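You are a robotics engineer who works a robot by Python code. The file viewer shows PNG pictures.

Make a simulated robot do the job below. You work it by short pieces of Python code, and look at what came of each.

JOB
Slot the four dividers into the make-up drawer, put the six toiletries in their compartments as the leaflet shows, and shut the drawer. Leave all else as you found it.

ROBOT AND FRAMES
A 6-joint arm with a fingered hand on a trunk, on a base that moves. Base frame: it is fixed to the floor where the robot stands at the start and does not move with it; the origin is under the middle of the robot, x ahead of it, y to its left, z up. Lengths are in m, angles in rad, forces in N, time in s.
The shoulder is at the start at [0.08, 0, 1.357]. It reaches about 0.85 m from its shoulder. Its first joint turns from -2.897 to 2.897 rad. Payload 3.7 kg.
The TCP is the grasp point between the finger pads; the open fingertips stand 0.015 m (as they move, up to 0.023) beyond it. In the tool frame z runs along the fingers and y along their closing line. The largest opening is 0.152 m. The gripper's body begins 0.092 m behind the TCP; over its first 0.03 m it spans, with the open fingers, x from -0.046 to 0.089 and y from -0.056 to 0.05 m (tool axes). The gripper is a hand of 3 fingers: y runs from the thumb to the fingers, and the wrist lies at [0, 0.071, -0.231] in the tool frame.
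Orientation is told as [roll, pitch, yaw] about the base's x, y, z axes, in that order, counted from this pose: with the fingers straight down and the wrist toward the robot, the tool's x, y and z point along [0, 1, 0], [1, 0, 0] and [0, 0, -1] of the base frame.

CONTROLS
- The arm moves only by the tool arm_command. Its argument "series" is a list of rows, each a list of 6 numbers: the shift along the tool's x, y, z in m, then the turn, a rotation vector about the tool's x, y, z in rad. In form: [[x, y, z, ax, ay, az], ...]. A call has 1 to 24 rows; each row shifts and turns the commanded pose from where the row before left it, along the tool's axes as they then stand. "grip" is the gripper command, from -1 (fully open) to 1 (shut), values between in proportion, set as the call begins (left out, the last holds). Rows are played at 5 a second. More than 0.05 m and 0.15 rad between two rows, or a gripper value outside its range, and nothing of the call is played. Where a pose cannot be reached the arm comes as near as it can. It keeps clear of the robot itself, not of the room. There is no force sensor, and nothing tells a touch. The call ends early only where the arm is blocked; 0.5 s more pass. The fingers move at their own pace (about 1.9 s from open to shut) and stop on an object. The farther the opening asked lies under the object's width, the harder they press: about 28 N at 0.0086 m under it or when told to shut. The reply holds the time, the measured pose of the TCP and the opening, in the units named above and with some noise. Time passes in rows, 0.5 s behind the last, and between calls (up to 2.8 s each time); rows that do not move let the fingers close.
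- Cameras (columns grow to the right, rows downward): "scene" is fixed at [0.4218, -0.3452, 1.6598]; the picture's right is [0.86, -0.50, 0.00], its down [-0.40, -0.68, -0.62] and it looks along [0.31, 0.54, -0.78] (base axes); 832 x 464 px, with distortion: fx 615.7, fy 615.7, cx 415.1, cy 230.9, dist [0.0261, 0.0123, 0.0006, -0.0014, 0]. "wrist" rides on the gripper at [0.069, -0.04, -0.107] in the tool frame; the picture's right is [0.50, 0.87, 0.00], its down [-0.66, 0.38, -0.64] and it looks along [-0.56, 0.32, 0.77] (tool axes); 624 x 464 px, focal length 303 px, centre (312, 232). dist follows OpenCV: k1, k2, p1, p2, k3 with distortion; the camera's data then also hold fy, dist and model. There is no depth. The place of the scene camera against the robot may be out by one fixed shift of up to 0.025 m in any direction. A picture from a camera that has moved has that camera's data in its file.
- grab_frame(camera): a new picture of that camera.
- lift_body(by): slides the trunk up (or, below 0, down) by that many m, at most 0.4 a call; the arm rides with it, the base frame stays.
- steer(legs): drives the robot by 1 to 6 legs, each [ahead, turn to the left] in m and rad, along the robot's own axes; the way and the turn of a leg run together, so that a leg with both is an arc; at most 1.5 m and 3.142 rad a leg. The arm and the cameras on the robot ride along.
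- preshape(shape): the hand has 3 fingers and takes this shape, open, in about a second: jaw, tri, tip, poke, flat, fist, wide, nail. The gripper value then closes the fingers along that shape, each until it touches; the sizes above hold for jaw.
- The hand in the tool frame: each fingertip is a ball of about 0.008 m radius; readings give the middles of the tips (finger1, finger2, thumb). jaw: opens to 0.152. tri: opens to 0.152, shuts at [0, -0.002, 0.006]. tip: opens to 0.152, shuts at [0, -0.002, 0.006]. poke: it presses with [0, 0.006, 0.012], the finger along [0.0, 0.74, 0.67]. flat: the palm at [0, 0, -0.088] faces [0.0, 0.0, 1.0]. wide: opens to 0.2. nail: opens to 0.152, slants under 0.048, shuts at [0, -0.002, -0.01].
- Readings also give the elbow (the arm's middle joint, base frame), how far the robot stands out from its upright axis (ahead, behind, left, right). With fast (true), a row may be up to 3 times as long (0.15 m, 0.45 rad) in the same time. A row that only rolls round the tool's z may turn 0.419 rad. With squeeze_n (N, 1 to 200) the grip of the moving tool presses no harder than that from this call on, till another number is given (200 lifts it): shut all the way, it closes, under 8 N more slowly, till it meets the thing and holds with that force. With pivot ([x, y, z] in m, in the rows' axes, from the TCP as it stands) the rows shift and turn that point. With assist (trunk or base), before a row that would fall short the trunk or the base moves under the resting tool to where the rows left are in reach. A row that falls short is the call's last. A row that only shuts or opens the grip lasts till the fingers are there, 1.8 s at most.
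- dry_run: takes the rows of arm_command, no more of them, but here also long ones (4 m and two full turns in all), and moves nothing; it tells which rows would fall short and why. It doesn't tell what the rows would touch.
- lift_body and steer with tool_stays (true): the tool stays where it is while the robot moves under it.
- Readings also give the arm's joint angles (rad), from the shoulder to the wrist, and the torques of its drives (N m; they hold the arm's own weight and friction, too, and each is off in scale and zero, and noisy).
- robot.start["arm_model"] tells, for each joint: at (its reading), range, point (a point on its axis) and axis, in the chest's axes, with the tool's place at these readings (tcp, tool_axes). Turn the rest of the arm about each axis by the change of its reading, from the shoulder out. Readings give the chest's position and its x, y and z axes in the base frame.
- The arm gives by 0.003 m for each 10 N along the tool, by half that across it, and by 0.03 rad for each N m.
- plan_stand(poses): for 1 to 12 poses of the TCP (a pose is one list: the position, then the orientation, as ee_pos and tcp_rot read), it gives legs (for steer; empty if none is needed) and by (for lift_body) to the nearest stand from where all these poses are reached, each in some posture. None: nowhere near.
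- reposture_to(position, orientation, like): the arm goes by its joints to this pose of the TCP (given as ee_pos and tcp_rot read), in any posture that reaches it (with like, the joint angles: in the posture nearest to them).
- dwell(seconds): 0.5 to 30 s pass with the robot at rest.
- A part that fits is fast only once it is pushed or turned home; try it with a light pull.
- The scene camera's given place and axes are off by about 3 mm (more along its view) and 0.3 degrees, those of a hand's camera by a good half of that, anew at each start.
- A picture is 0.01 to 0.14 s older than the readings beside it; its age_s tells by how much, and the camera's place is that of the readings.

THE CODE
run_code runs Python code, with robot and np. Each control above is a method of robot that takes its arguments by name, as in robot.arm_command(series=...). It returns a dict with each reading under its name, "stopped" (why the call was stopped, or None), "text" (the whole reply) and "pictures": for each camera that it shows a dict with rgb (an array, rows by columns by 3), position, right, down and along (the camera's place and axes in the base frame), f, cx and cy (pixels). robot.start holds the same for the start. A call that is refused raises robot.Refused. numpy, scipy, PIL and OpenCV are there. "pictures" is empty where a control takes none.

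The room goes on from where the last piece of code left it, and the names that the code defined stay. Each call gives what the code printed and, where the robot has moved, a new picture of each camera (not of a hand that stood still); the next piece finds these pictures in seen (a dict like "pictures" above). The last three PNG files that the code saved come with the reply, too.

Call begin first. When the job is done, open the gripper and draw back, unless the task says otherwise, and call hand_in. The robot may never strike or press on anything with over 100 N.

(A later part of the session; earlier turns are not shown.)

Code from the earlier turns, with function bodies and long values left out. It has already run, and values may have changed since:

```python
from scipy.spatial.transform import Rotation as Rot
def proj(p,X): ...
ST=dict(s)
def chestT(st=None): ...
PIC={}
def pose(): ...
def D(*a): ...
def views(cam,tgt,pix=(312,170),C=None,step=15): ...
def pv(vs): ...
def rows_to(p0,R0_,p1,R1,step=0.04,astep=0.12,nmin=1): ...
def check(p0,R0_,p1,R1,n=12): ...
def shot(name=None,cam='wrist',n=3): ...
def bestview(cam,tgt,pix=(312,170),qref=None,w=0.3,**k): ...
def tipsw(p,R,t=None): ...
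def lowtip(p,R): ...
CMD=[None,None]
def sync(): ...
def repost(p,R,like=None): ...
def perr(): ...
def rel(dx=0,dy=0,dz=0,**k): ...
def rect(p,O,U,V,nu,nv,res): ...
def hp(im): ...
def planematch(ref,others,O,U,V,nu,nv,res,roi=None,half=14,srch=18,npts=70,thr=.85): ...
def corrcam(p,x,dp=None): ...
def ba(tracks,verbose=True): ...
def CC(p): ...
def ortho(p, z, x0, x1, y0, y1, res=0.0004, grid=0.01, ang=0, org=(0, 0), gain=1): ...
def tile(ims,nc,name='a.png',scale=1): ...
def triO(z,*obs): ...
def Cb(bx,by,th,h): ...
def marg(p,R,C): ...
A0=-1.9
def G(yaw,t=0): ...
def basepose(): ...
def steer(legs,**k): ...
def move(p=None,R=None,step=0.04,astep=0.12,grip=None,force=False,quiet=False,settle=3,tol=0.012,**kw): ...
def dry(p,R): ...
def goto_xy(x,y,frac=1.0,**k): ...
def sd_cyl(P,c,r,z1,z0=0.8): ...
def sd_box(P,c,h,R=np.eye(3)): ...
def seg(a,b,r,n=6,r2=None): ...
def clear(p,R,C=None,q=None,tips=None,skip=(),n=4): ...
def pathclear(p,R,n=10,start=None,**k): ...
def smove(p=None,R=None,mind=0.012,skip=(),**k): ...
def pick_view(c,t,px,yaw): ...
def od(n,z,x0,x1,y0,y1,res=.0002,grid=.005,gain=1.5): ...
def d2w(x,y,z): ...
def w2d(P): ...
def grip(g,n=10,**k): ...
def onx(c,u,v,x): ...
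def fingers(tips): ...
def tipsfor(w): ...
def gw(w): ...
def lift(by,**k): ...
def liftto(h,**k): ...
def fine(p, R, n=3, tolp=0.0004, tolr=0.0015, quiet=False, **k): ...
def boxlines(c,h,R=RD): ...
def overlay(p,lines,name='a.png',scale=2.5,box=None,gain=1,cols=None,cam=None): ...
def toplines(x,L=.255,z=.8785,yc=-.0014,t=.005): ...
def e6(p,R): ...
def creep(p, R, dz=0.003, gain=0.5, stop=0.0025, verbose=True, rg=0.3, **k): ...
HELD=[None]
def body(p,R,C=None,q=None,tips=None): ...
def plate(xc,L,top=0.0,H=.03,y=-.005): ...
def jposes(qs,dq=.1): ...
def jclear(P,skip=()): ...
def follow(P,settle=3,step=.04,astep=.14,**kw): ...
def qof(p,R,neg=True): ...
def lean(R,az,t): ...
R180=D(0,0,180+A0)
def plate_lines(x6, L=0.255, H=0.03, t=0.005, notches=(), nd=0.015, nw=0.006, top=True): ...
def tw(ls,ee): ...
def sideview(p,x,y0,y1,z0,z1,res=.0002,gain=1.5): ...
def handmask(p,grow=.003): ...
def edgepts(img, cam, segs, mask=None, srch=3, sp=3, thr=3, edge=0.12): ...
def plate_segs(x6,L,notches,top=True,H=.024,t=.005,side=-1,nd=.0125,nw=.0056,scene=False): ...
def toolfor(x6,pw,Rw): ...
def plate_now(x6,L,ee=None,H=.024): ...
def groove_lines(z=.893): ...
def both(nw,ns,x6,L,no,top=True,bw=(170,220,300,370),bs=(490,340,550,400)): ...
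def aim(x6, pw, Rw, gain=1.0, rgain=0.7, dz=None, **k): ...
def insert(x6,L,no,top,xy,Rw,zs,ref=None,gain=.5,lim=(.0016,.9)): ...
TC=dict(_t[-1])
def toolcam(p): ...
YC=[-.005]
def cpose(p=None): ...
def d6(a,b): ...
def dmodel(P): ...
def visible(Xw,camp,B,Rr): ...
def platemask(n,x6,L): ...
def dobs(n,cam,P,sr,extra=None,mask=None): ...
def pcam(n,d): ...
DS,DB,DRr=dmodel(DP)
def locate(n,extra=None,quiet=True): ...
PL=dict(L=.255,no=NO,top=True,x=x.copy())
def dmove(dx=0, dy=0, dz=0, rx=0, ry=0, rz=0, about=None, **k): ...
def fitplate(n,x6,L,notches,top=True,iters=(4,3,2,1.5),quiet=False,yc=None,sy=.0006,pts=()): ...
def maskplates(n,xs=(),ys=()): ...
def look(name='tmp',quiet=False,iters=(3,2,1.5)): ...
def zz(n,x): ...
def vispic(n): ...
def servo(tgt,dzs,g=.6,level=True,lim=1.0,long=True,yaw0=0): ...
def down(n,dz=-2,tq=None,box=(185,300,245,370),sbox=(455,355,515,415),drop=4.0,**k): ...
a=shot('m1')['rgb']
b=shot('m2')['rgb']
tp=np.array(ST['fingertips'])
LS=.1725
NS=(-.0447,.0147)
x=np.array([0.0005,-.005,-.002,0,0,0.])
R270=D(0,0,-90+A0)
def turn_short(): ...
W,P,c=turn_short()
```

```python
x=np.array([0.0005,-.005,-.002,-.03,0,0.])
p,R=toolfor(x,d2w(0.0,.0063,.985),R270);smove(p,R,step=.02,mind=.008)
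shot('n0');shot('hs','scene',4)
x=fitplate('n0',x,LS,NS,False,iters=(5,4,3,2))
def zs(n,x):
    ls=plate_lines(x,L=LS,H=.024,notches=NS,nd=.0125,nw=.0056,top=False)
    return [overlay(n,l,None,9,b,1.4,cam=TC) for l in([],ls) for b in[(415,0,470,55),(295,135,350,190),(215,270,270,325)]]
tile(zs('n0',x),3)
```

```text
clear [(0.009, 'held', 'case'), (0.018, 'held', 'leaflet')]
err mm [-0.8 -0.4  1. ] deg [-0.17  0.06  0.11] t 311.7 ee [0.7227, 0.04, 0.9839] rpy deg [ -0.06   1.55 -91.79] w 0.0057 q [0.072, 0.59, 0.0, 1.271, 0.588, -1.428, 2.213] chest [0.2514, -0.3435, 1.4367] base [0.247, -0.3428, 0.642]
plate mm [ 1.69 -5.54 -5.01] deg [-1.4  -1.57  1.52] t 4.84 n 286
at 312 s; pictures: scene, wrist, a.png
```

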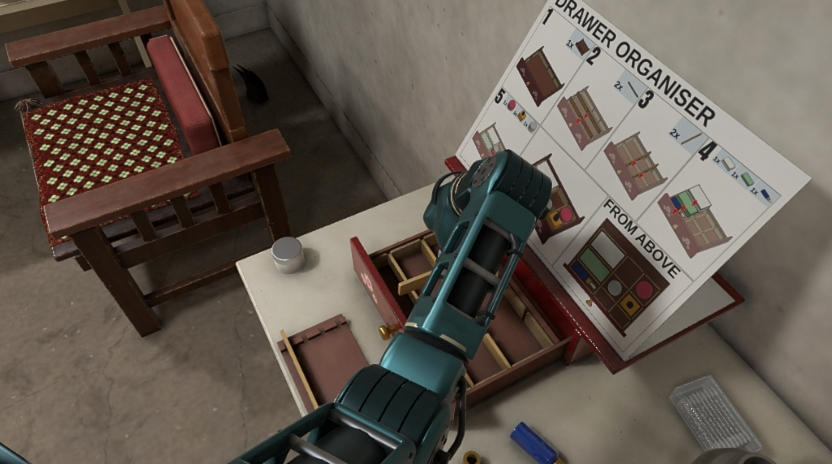

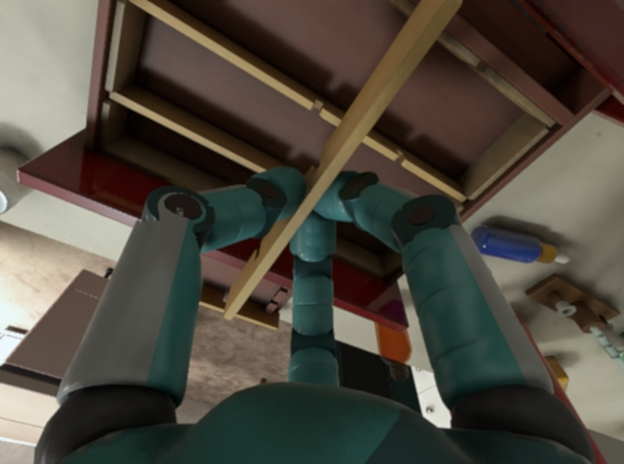

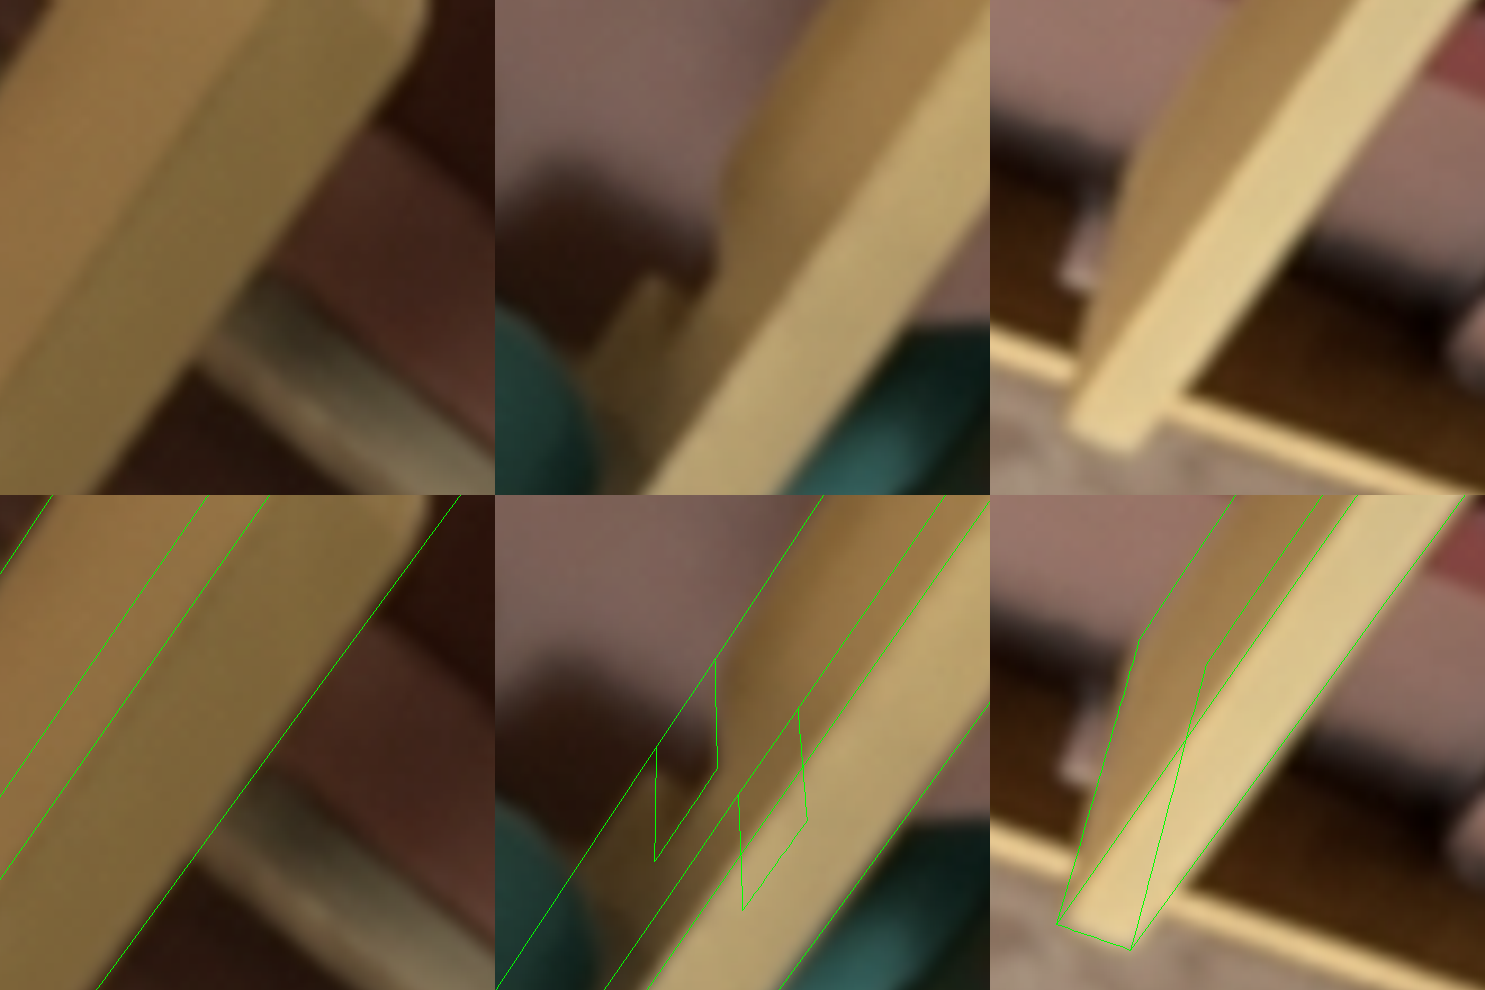

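```python
def plate_segs(x6,L,notches,top=True,H=.024,t=.005,side=-1,nd=.0125,nw=.0056,scene=False):
    Rm=Rot.from_rotvec(x6[3:]).as_matrix();f=lambda *a:x6[:3]+Rm@np.array(a);y=side*t/2;S=[]
    xs=[-L/2]+[v for n in sorted(notches) for v in(n-.007,n+.007)]+[L/2];parts=list(zip(xs[::2],xs[1::2]));whole=[(-L/2+.003,L/2-.003)]
    for a,b in(parts if top else whole): S+=[(f(a,y,0),f(b,y,0)),(f(a,-y,0),f(b,-y,0))]
    for a,b in(whole if top else parts): S+=[(f(max(a,-L/2+.006),y,H),f(min(b,L/2-.004),y,H))]
    S+=[(f(-L/2,y,.002),f(-L/2,y,H-.004))]
    if not top:
        n=max(notches);S+=[(f(n+nw/2,y,H-.003),f(n+nw/2,y,H-nd))]
    return S
ENDS=[((LS/2-.0015,.0024,0),(460.3,6.4)),((-LS/2+.0015,0,0),(227.3,318.7))]
x=fitplate('n0',np.array([0.0005,-.005,-.002,-.03,0,0.]),LS,NS,False,iters=(5,4,3,2),pts=ENDS)
PL.update(L=LS,no=NS,top=False,x=x)
ee=locate('n0',platemask('n0',x,LS)|maskplates('n0',PL['xs']),False);plate_now(x,LS,ee)
tile(zs('n0',x)[3:],3)
ls=tw(plate_lines(x,L=LS,H=.024,notches=NS,nd=.0125,nw=.0056,top=False),ee)
tile([overlay('hs',l,None,14,(390,260,440,305),1.3) for l in([],ls)],2,'b.png')
```

```text
plate mm [ 0.88 -4.93 -3.45] deg [-1.14 -2.69  1.83] t 5.02 n 264
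locate [ 0.8 -0.6  0.8  2.   1.   0. ] 266
  bottom ends [-87.6   6.8 967.4] [ 84.6   2.  958.7] top mid [ -0.3   4.2 987. ]
at 312 s; pictures: a.png, b.png
```

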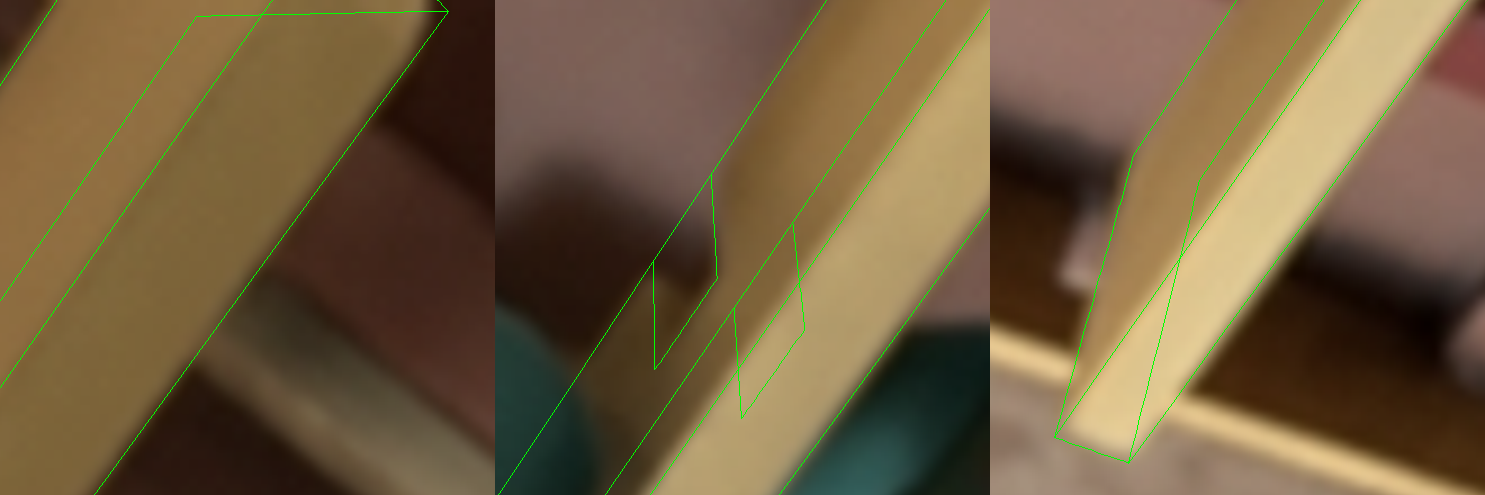

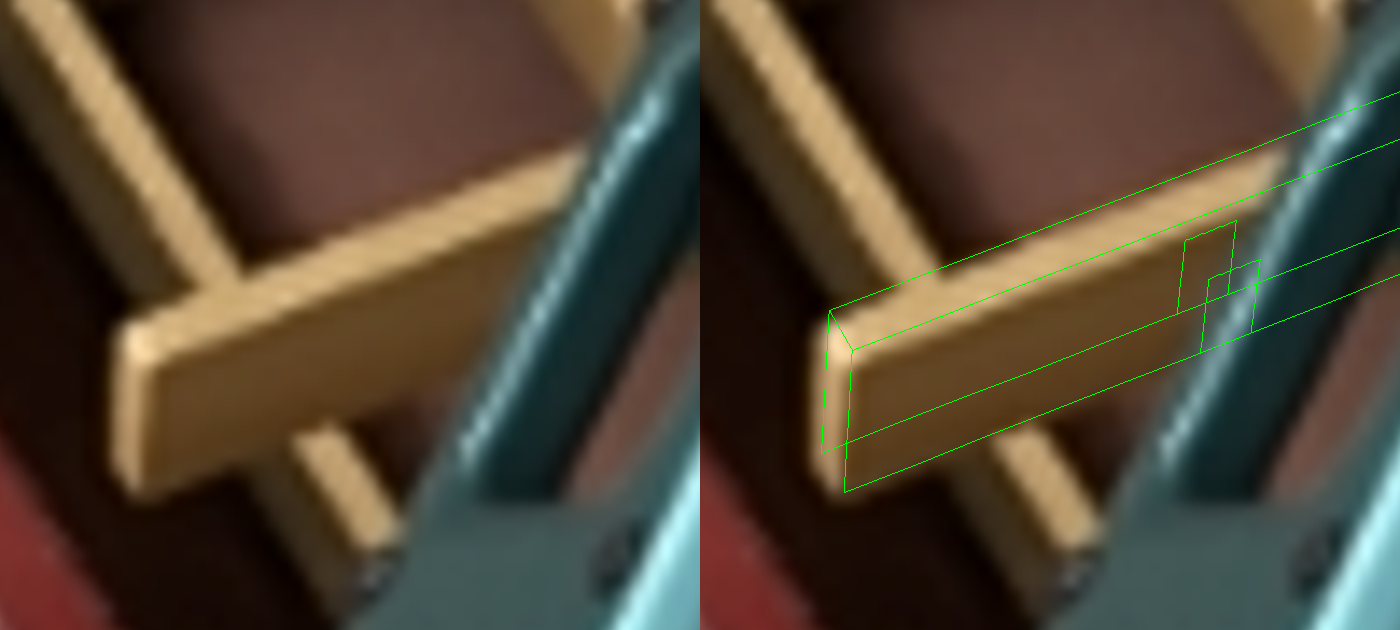

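```python
def look(name='tmp',quiet=True):
    shot(name,n=2);x=PL['x']
    ee=locate(name,platemask(name,x,PL['L'])|maskplates(name,PL['xs'],PL['ys']),quiet);PIC[name]['ee']=ee;PL['ee']=ee
    a=plate_now(x,PL['L'],ee)
    xe=fitplate(name,x,PL['L'],PL['no'],PL['top'],iters=(3,2),quiet=True)
    f=lambda xx:proj(TC,xx[:3]+np.array([[-.08,0,0],[.08,0,0]])@Rot.from_rotvec(xx[3:]).as_matrix().T)
    PL['slip']=((f(xe)-f(x))@np.array([.82,.57]))
    print('  vis-cmd',d6(ee,CMD),'tq',ST['joint torques'],'slip px',PL['slip'].round(1));return a
def servo(tgt,dzs,g=.55,level=True,long=False,yaw0=0):
    a,b=look()
    for dz in dzs:
        m=(a+b)/2;d=a-b;d=d*np.sign(d[1] if long else d[0]);Lm=PL['L']*1000
        yaw=np.degrees(-d[0]/Lm if long else d[1]/Lm)-yaw0;tilt=np.degrees(d[2]/Lm)
        k=dict(rz=np.clip(-g*yaw,-.45,.45))
        if level: k['rx' if long else 'ry']=(-1 if long else 1)*g*tilt*.7
        dmove(np.clip(g*(tgt[0]-m[0]),-1.5,1.5),np.clip(g*(tgt[1]-m[1]),-1.5,1.5),dz,**k)
        a,b=look()
        if np.abs(PL['slip']).max()>1.5: print('contact');return False
    return True
p,R=toolfor(x,d2w(0.0005,.0063,.978),R270);move(p,R,step=.005,astep=.02)
servo((0.3,6.3),[-6,-12,-14,-12])
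shot('hs','scene',4)
def view2(bw=(200,0,480,340),bs=(395,285,455,345)):
    vp=vispic('tmp');ls=tw(plate_lines(PL['x'],L=PL['L'],H=.024,notches=PL['no'],nd=.0125,nw=.0056,top=False),PL['ee']);g=list(DS)+toplines(.0117,z=.8895)+toplines(-.048,z=.8895)
    cols=[(0,255,0)]*len(ls)+[(0,200,255)]*len(g)
    tile([overlay(vp,l,None,2.8,bw,1.4,cols) for l in([],ls+g)],2,'a.png');tile([overlay('hs',l,None,11,bs,1.5,cols) for l in([],ls+g)],2,'b.png')
view2()
```

```text
err mm [-0.7 -0.2  0.9] deg [ 0.05  0.19 -0.02] t 313.4 ee [0.7233, 0.0402, 0.9753] rpy deg [  2.52   1.15 -90.07] w 0.0058 q [0.061, 0.572, 0.0, 1.267, 0.571, -1.396, 2.162] chest [0.2511, -0.3435, 1.4367] base [0.247, -0.3428, 0.642]
  bottom ends [-85.    5.2 954.5] [ 87.5   5.  953.8] top mid [  1.4   5.  978.2]
  vis-cmd [ 0.82 -1.27  0.16  0.18  0.21 -0.05] tq [1.18, 15.31, -1.23, 5.23, 0.37, 0.62, 0.03] slip px [-0.1 -0.7]
  bottom ends [-86.2   6.  948.5] [ 86.3   5.9 948. ] top mid [  0.1   5.9 972.2]
  vis-cmd [ 0.13 -1.08  0.23  0.16  0.24 -0.06] tq [0.9, 15.29, -1.3, 5.06, 0.39, 0.61, 0.02] slip px [-0.2 -0.2]
  bottom ends [-86.1   6.2 937.7] [ 86.4   6.2 937. ] top mid [  0.3   6.2 961.3]
  vis-cmd [ 0.18 -0.98  1.32  0.1   0.37 -0.05] tq [1.27, 15.08, -1.25, 5.36, 0.36, 0.6, 0.03] slip px [-0.2 -0. ]
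  bottom ends [-86.1   6.6 922.7] [ 86.4   6.7 923.6] top mid [  0.1   6.8 947.2]
  vis-cmd [-0.01 -0.46  1.19 -0.21 -0.05 -0.  ] tq [0.98, 14.86, -1.21, 4.93, 0.37, 0.61, 0.06] slip px [-0.1  0.1]
  bottom ends [-85.3   5.9 910.3] [ 87.2   6.2 911.4] top mid [  0.8   6.1 934.9]
  vis-cmd [ 0.64 -0.93  0.87 -0.16 -0.22  0.09] tq [0.96, 14.86, -1.15, 5.16, 0.38, 0.61, 0.02] slip px [-0.1  0.2]
at 324 s; pictures: scene, wrist, a.png, b.png
```

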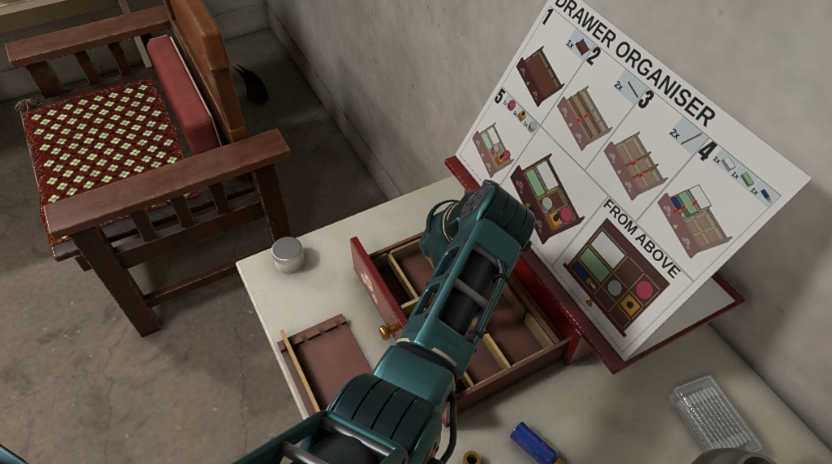

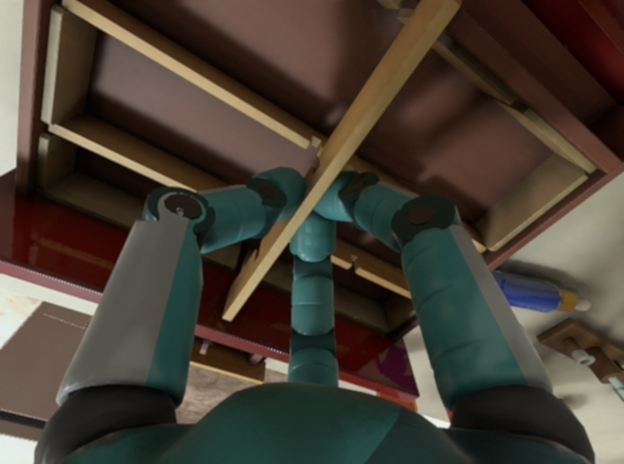

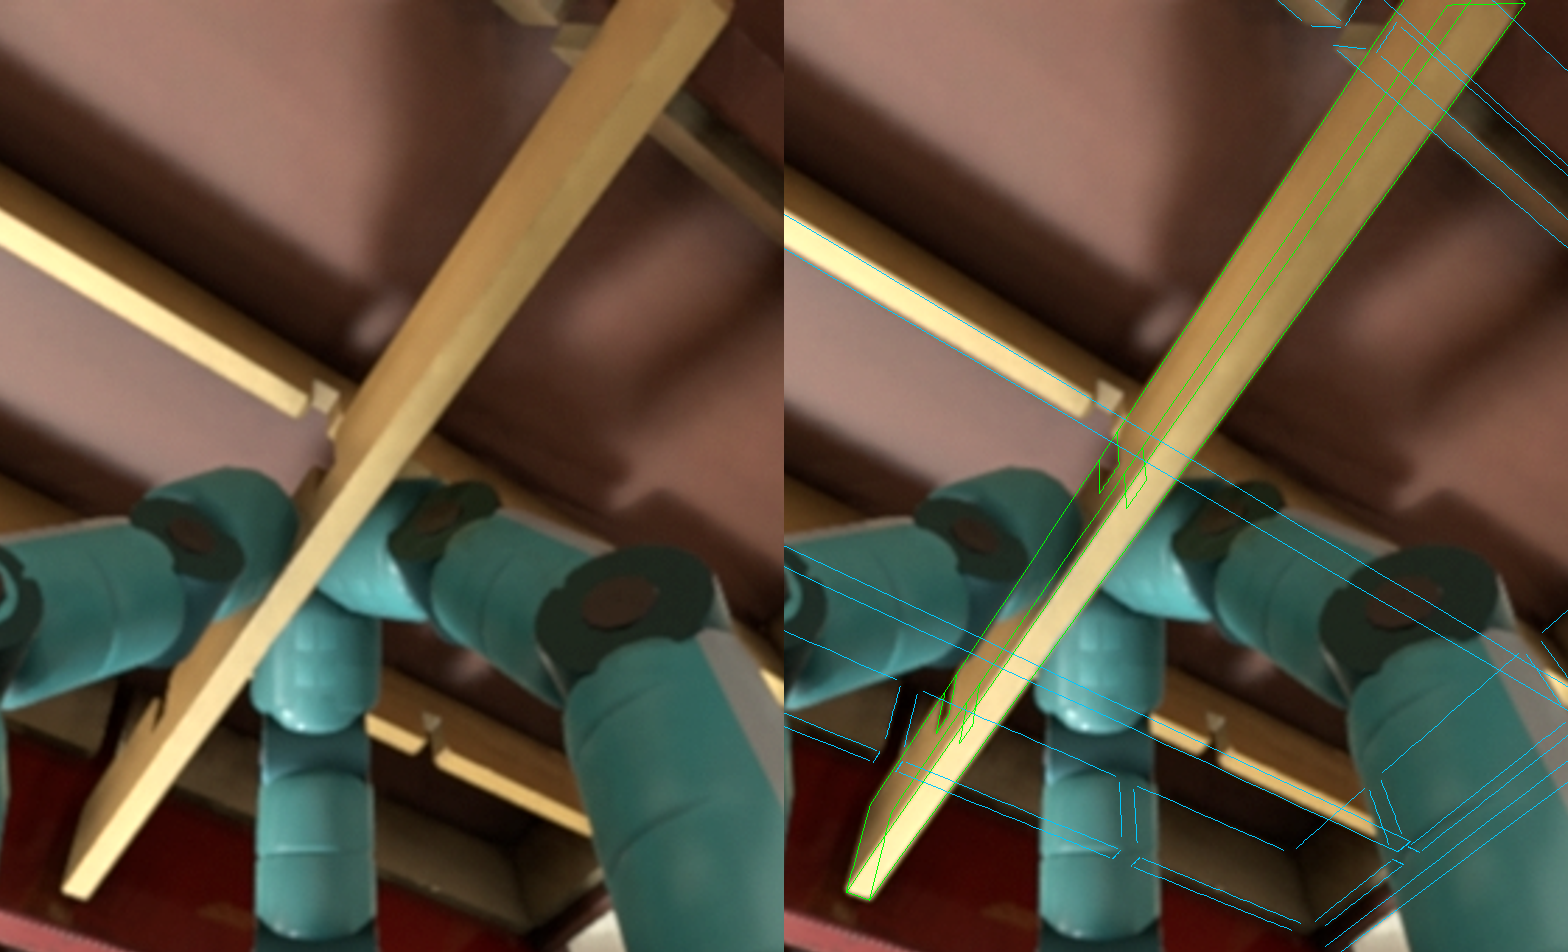

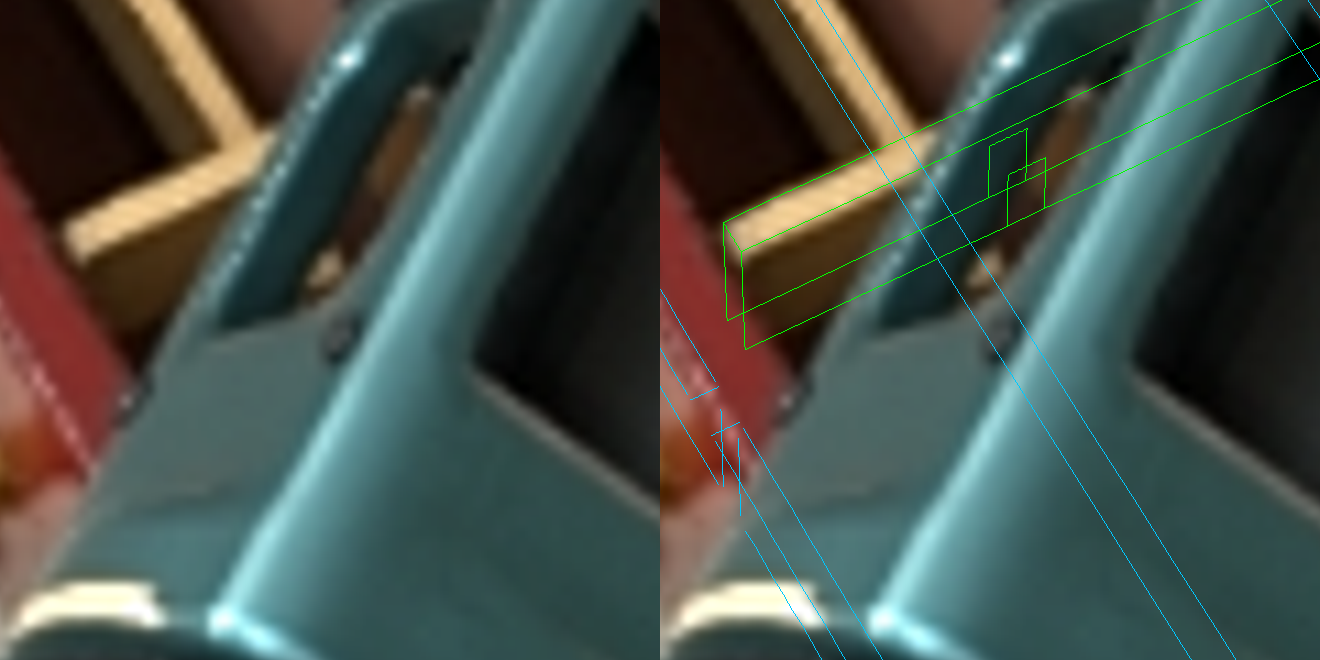

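```python
servo((-2.9,6.4),[-2,-2,-2,-2,-2,-2,-2,-2,-2],g=.6,level=False)
shot('hs','scene',4);view2()
```

```text
bottom ends [-85.3   5.9 910.3] [ 87.2   6.2 911.4] top mid [  0.8   6.1 934.9]
  vis-cmd [ 0.62 -0.91  0.87 -0.17 -0.22  0.09] tq [0.96, 14.86, -1.15, 5.16, 0.38, 0.61, 0.02] slip px [-0.1  0.2]
  bottom ends [-87.6   6.6 908.8] [ 84.9   6.6 910.6] top mid [ -1.6   6.8 933.7]
  vis-cmd [-0.27 -0.45  1.72 -0.31 -0.45  0.05] tq [1.02, 15.25, -1.27, 5.06, 0.37, 0.57, 0.04] slip px [-0.1  0. ]
  bottom ends [-88.3   5.5 906.1] [ 84.2   5.8 907.2] top mid [ -2.2   5.7 930.6]
  vis-cmd [ 0.06 -1.33  0.66 -0.23 -0.21  0.13] tq [0.94, 14.86, -1.36, 5.18, 0.36, 0.58, 0.01] slip px [-0.1  0. ]
  bottom ends [-88.4   6.8 904.3] [ 84.1   7.1 905.4] top mid [ -2.3   7.1 928.9]
  vis-cmd [ 0.49 -0.48  0.87 -0.23 -0.23  0.18] tq [0.85, 14.7, -1.3, 4.91, 0.45, 0.44, 0.1] slip px [-0.1 -0. ]
  bottom ends [-88.4   5.9 902.8] [ 84.1   6.  903.8] top mid [ -2.3   6.  927.3]
  vis-cmd [ 0.93 -1.19  1.33 -0.23 -0.22  0.2 ] tq [0.52, 14.02, -1.1, 4.81, 0.47, 0.07, 0.19] slip px [-0.8  1.2]
  bottom ends [-88.1   6.2 900.5] [ 84.4   6.4 901.3] top mid [ -1.9   6.4 924.9]
  vis-cmd [ 1.74 -1.13  0.94 -0.18 -0.12  0.23] tq [0.21, 13.45, -1.26, 4.28, 0.58, -0.2, 0.32] slip px [ 1.  -2.2]
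contact
at 332 s; pictures: scene, wrist, a.png, b.png
```

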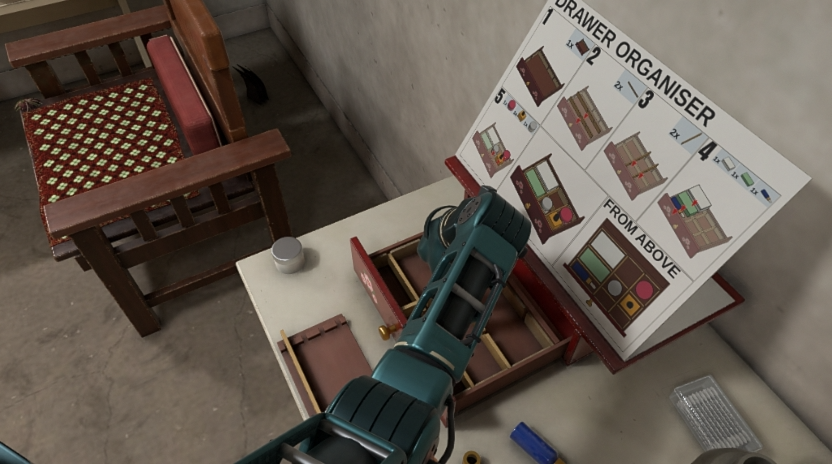

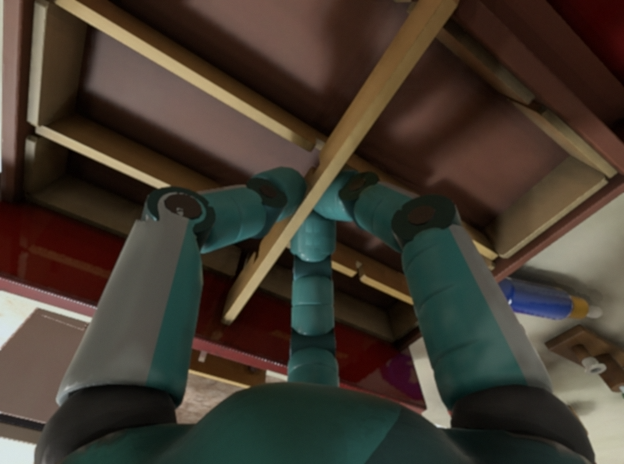

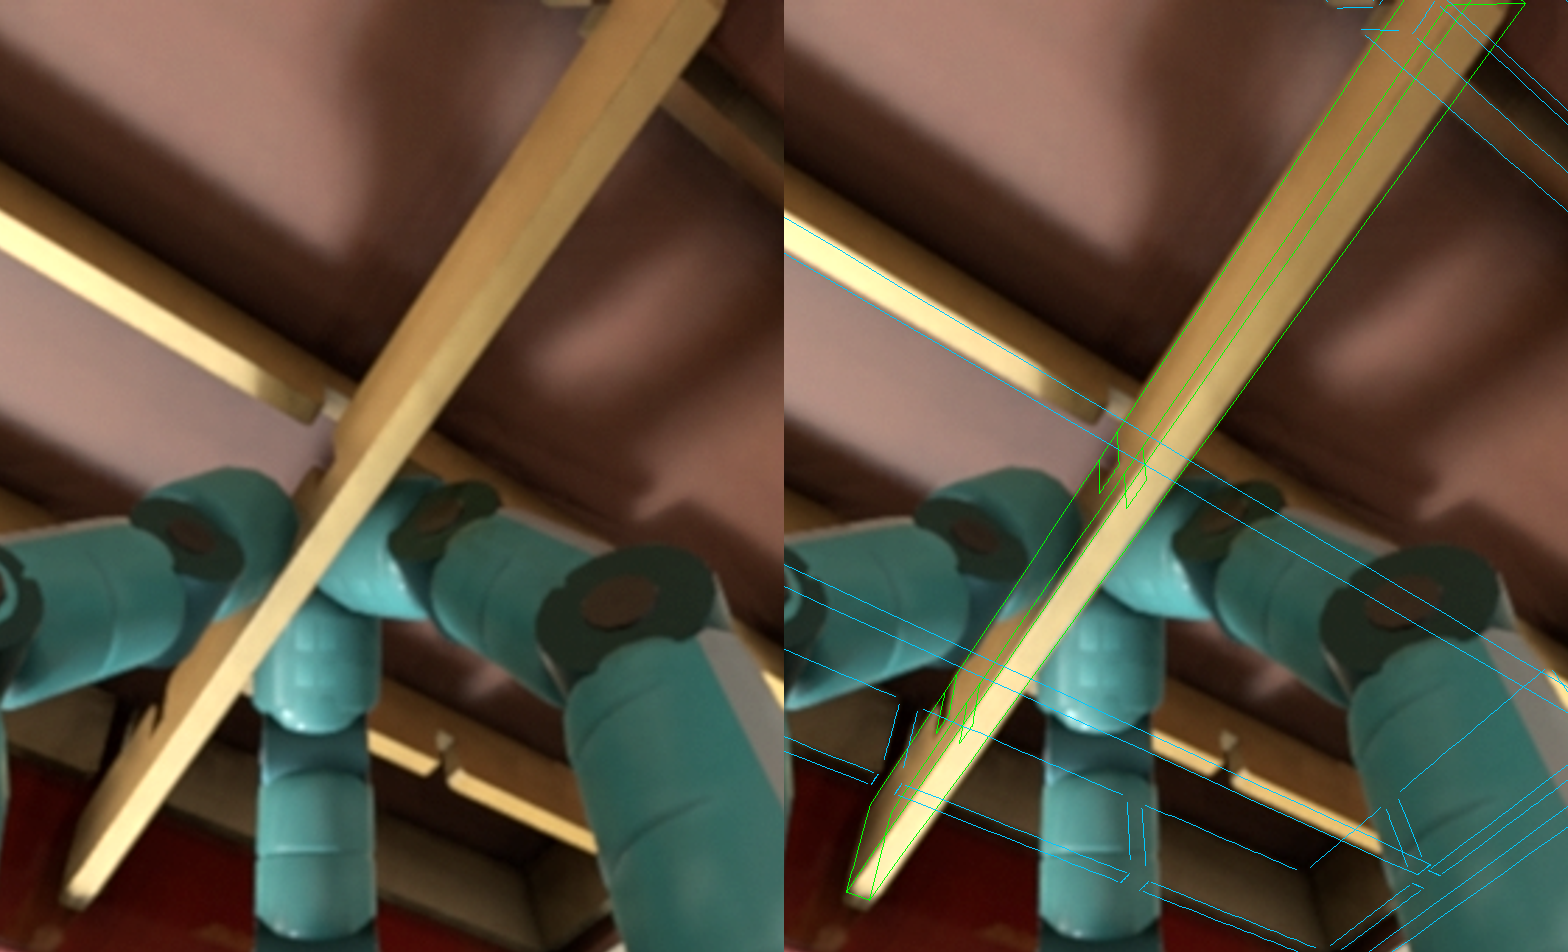

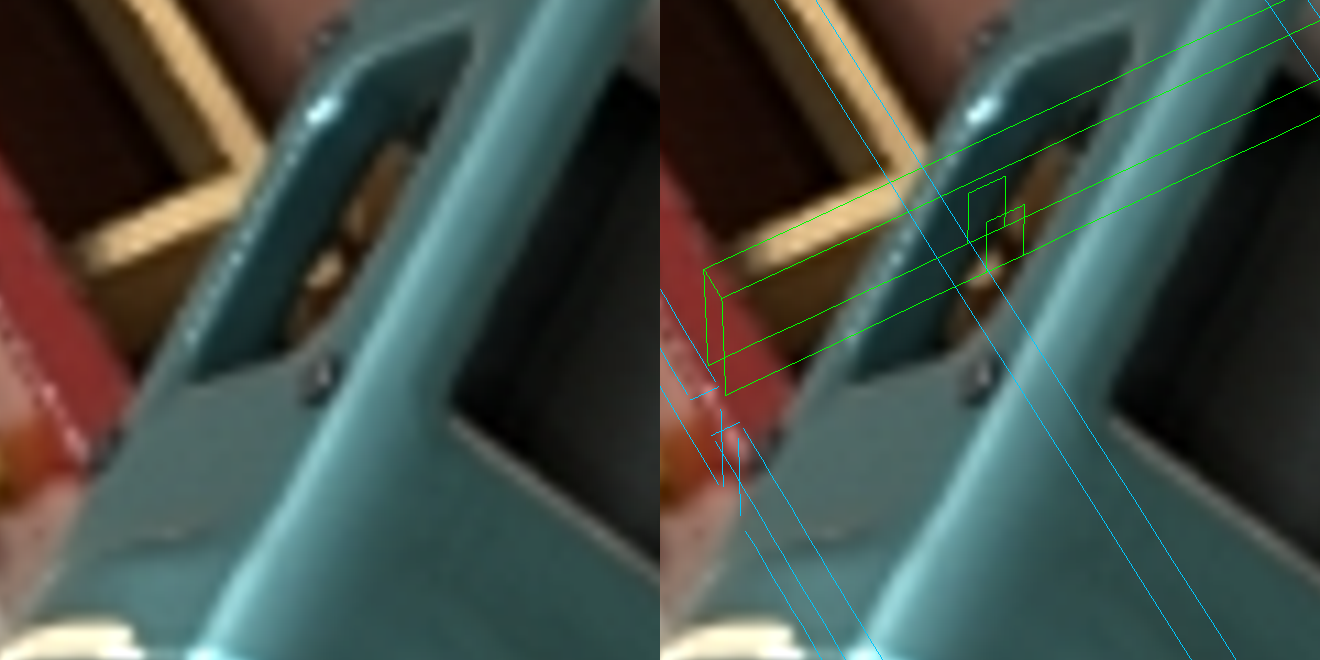

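```python
dmove(dx=2.5);look()
servo((-1.3,6.4),[-2,-2,-2,-2],g=.4,level=False)
shot('hs','scene',4);view2()
```

```text
bottom ends [-87.    6.6 900.1] [ 85.5   6.9 901.1] top mid [ -0.9   6.8 924.6]
  vis-cmd [ 0.31 -0.65  0.61 -0.16 -0.19  0.26] tq [1.04, 15.14, -1.17, 5.14, 0.36, 0.53, 0.05] slip px [-0.3  0.3]
  bottom ends [-87.    6.6 900.1] [ 85.5   6.9 901.1] top mid [ -0.9   6.8 924.6]
  vis-cmd [ 0.29 -0.65  0.61 -0.16 -0.21  0.26] tq [1.04, 15.14, -1.17, 5.14, 0.36, 0.53, 0.05] slip px [-0.3  0.3]
  bottom ends [-87.6   5.8 898.6] [ 84.9   6.  899.5] top mid [ -1.5   6.  923. ]
  vis-cmd [-0.13 -1.36  1.06 -0.17 -0.19  0.28] tq [1.17, 15.09, -1.11, 5.33, 0.36, 0.58, 0.05] slip px [-0.3  0.5]
  bottom ends [-87.5   6.  895.9] [ 85.    6.2 896.9] top mid [ -1.4   6.2 920.4]
  vis-cmd [-0.05 -1.32  0.4  -0.24 -0.18  0.31] tq [1.0, 15.17, -1.09, 5.42, 0.38, 0.56, 0.04] slip px [-0.3  0.4]
  bottom ends [-87.3   6.1 894.7] [ 85.2   6.1 895.4] top mid [ -1.2   6.2 919. ]
  vis-cmd [ 0.18 -1.47  1.06 -0.2  -0.12  0.29] tq [0.91, 15.02, -1.39, 5.01, 0.38, 0.58, 0.02] slip px [-0.2  0.2]
  bottom ends [-87.3   6.1 891.4] [ 85.2   6.2 892.3] top mid [ -1.2   6.2 915.8]
  vis-cmd [ 0.29 -1.56 -0.14 -0.18 -0.16  0.31] tq [1.2, 14.81, -1.22, 5.03, 0.34, 0.53, 0.04] slip px [-0.2  0.3]
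at 341 s; pictures: scene, wrist, a.png, b.png
```

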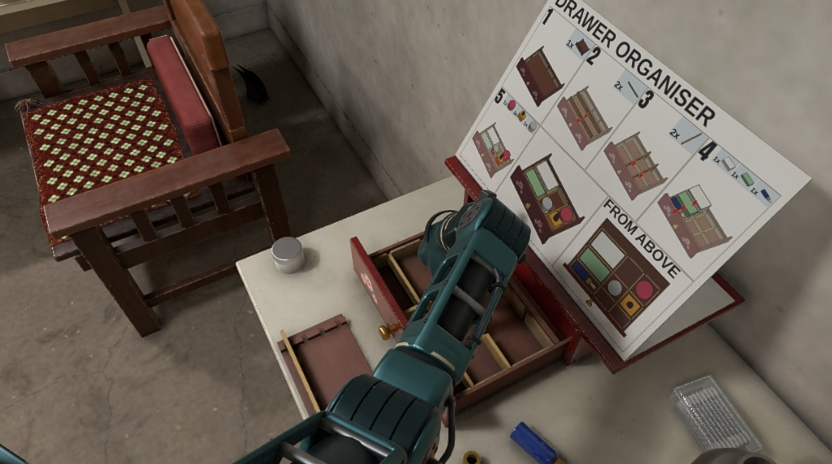

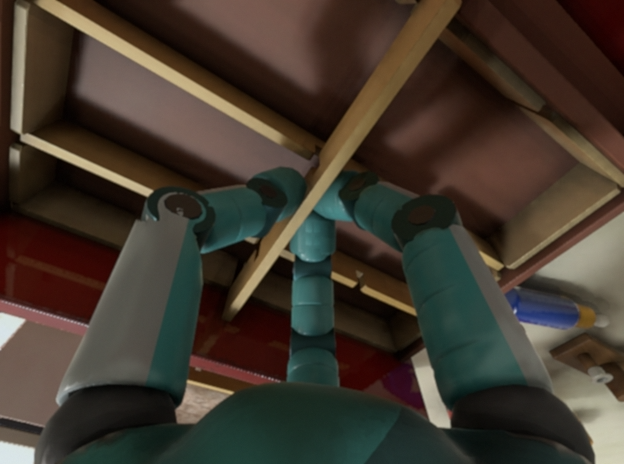

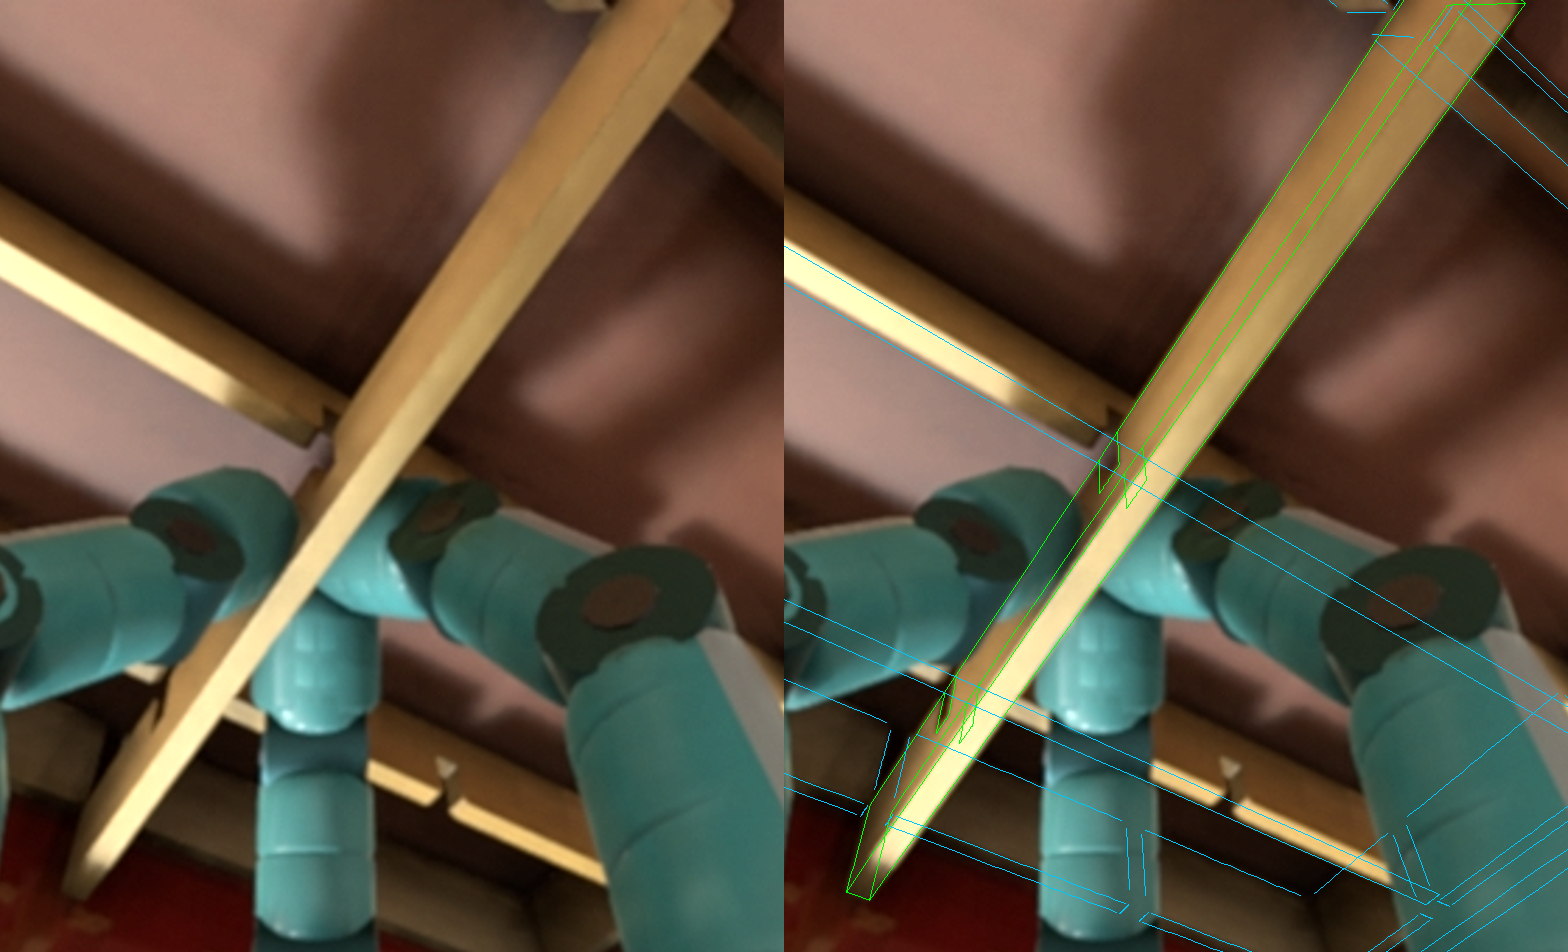

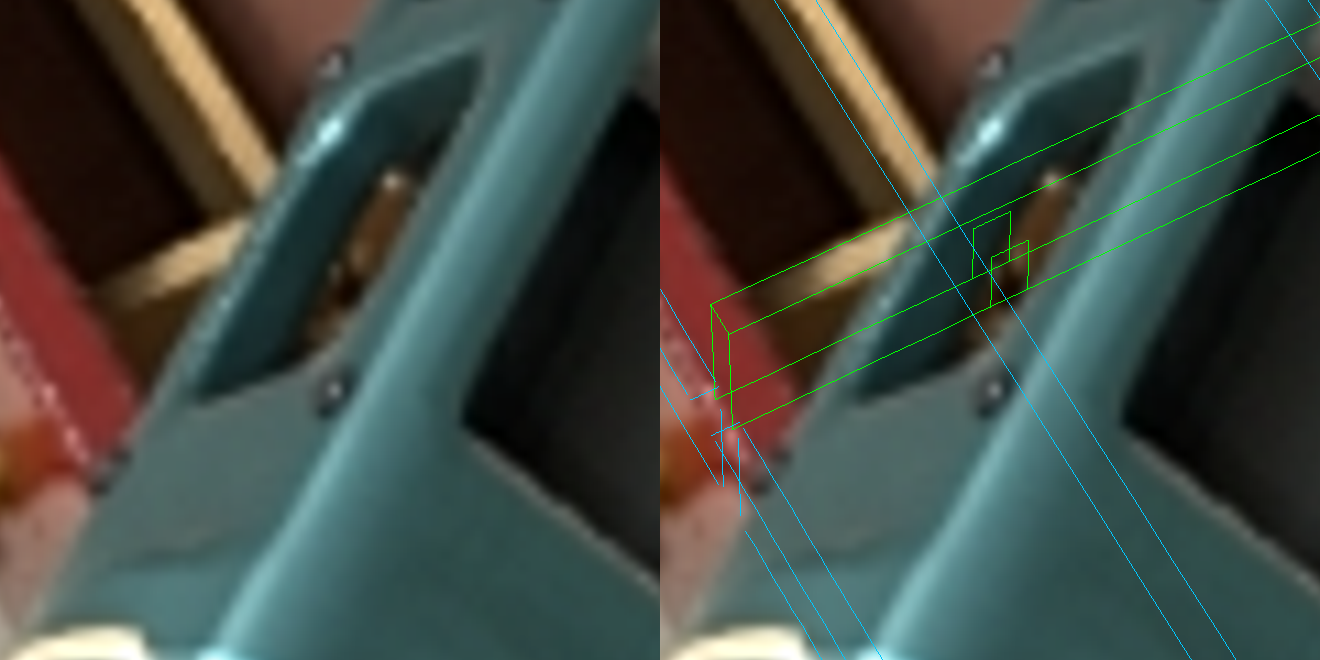

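```python
for i in range(7):
    dmove(dz=-2.5);a,b=look()
    if ST['joint torques'][1]<12.5: print('resist');break
shot('hs','scene',2);view2()
```

```text
bottom ends [-87.2   6.1 890.3] [ 85.3   6.2 891.1] top mid [ -1.1   6.2 914.7]
  vis-cmd [ 0.37 -1.54  1.21 -0.21 -0.12  0.31] tq [1.06, 15.23, -1.29, 5.06, 0.37, 0.57, 0.04] slip px [-0.2  0.3]
  bottom ends [-87.2   6.5 887.6] [ 85.3   6.8 888.5] top mid [ -1.1   6.7 912. ]
  vis-cmd [ 0.38 -1.04  1.04 -0.22 -0.16  0.35] tq [1.16, 15.26, -1.29, 5.25, 0.37, 0.68, 0.0] slip px [-0.1  0. ]
  bottom ends [-88.1   6.3 885.2] [ 84.4   6.4 886. ] top mid [ -2.    6.5 909.6]
  vis-cmd [-0.54 -1.28  1.13 -0.2  -0.13  0.32] tq [0.82, 14.85, -1.1, 4.96, 0.37, 0.49, 0.1] slip px [-0.2  0.2]
  bottom ends [-87.3   5.8 882.9] [ 85.2   5.9 883.7] top mid [ -1.1   5.9 907.3]
  vis-cmd [ 0.31 -1.86  1.35 -0.17 -0.15  0.3 ] tq [1.17, 14.99, -1.25, 5.16, 0.38, 0.59, 0.03] slip px [-0.  0.]
  bottom ends [-87.3   6.  881. ] [ 85.2   6.  881.9] top mid [ -1.2   6.  905.5]
  vis-cmd [ 0.27 -1.73  1.97 -0.2  -0.15  0.27] tq [0.98, 14.78, -1.27, 4.94, 0.32, 0.56, 0.03] slip px [-0.1  0.3]
  bottom ends [-88.1   6.5 879.9] [ 84.4   6.5 881.2] top mid [ -2.1   6.5 904.6]
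  vis-cmd [-0.61 -1.2   3.6  -0.11 -0.31  0.29] tq [1.16, 13.42, -1.32, 4.08, 0.24, 0.59, -0.02] slip px [ 0.2 -0.2]
  bottom ends [-88.1   6.7 879.8] [ 84.4   6.5 880.8] top mid [ -2.    6.6 904.3]
  vis-cmd [-0.58 -1.1   5.8  -0.03 -0.22  0.2 ] tq [1.24, 11.57, -1.15, 2.76, 0.12, 0.67, -0.06] slip px [ 0.3 -0.4]
resist
at 352 s; pictures: scene, wrist, a.png, b.png
```

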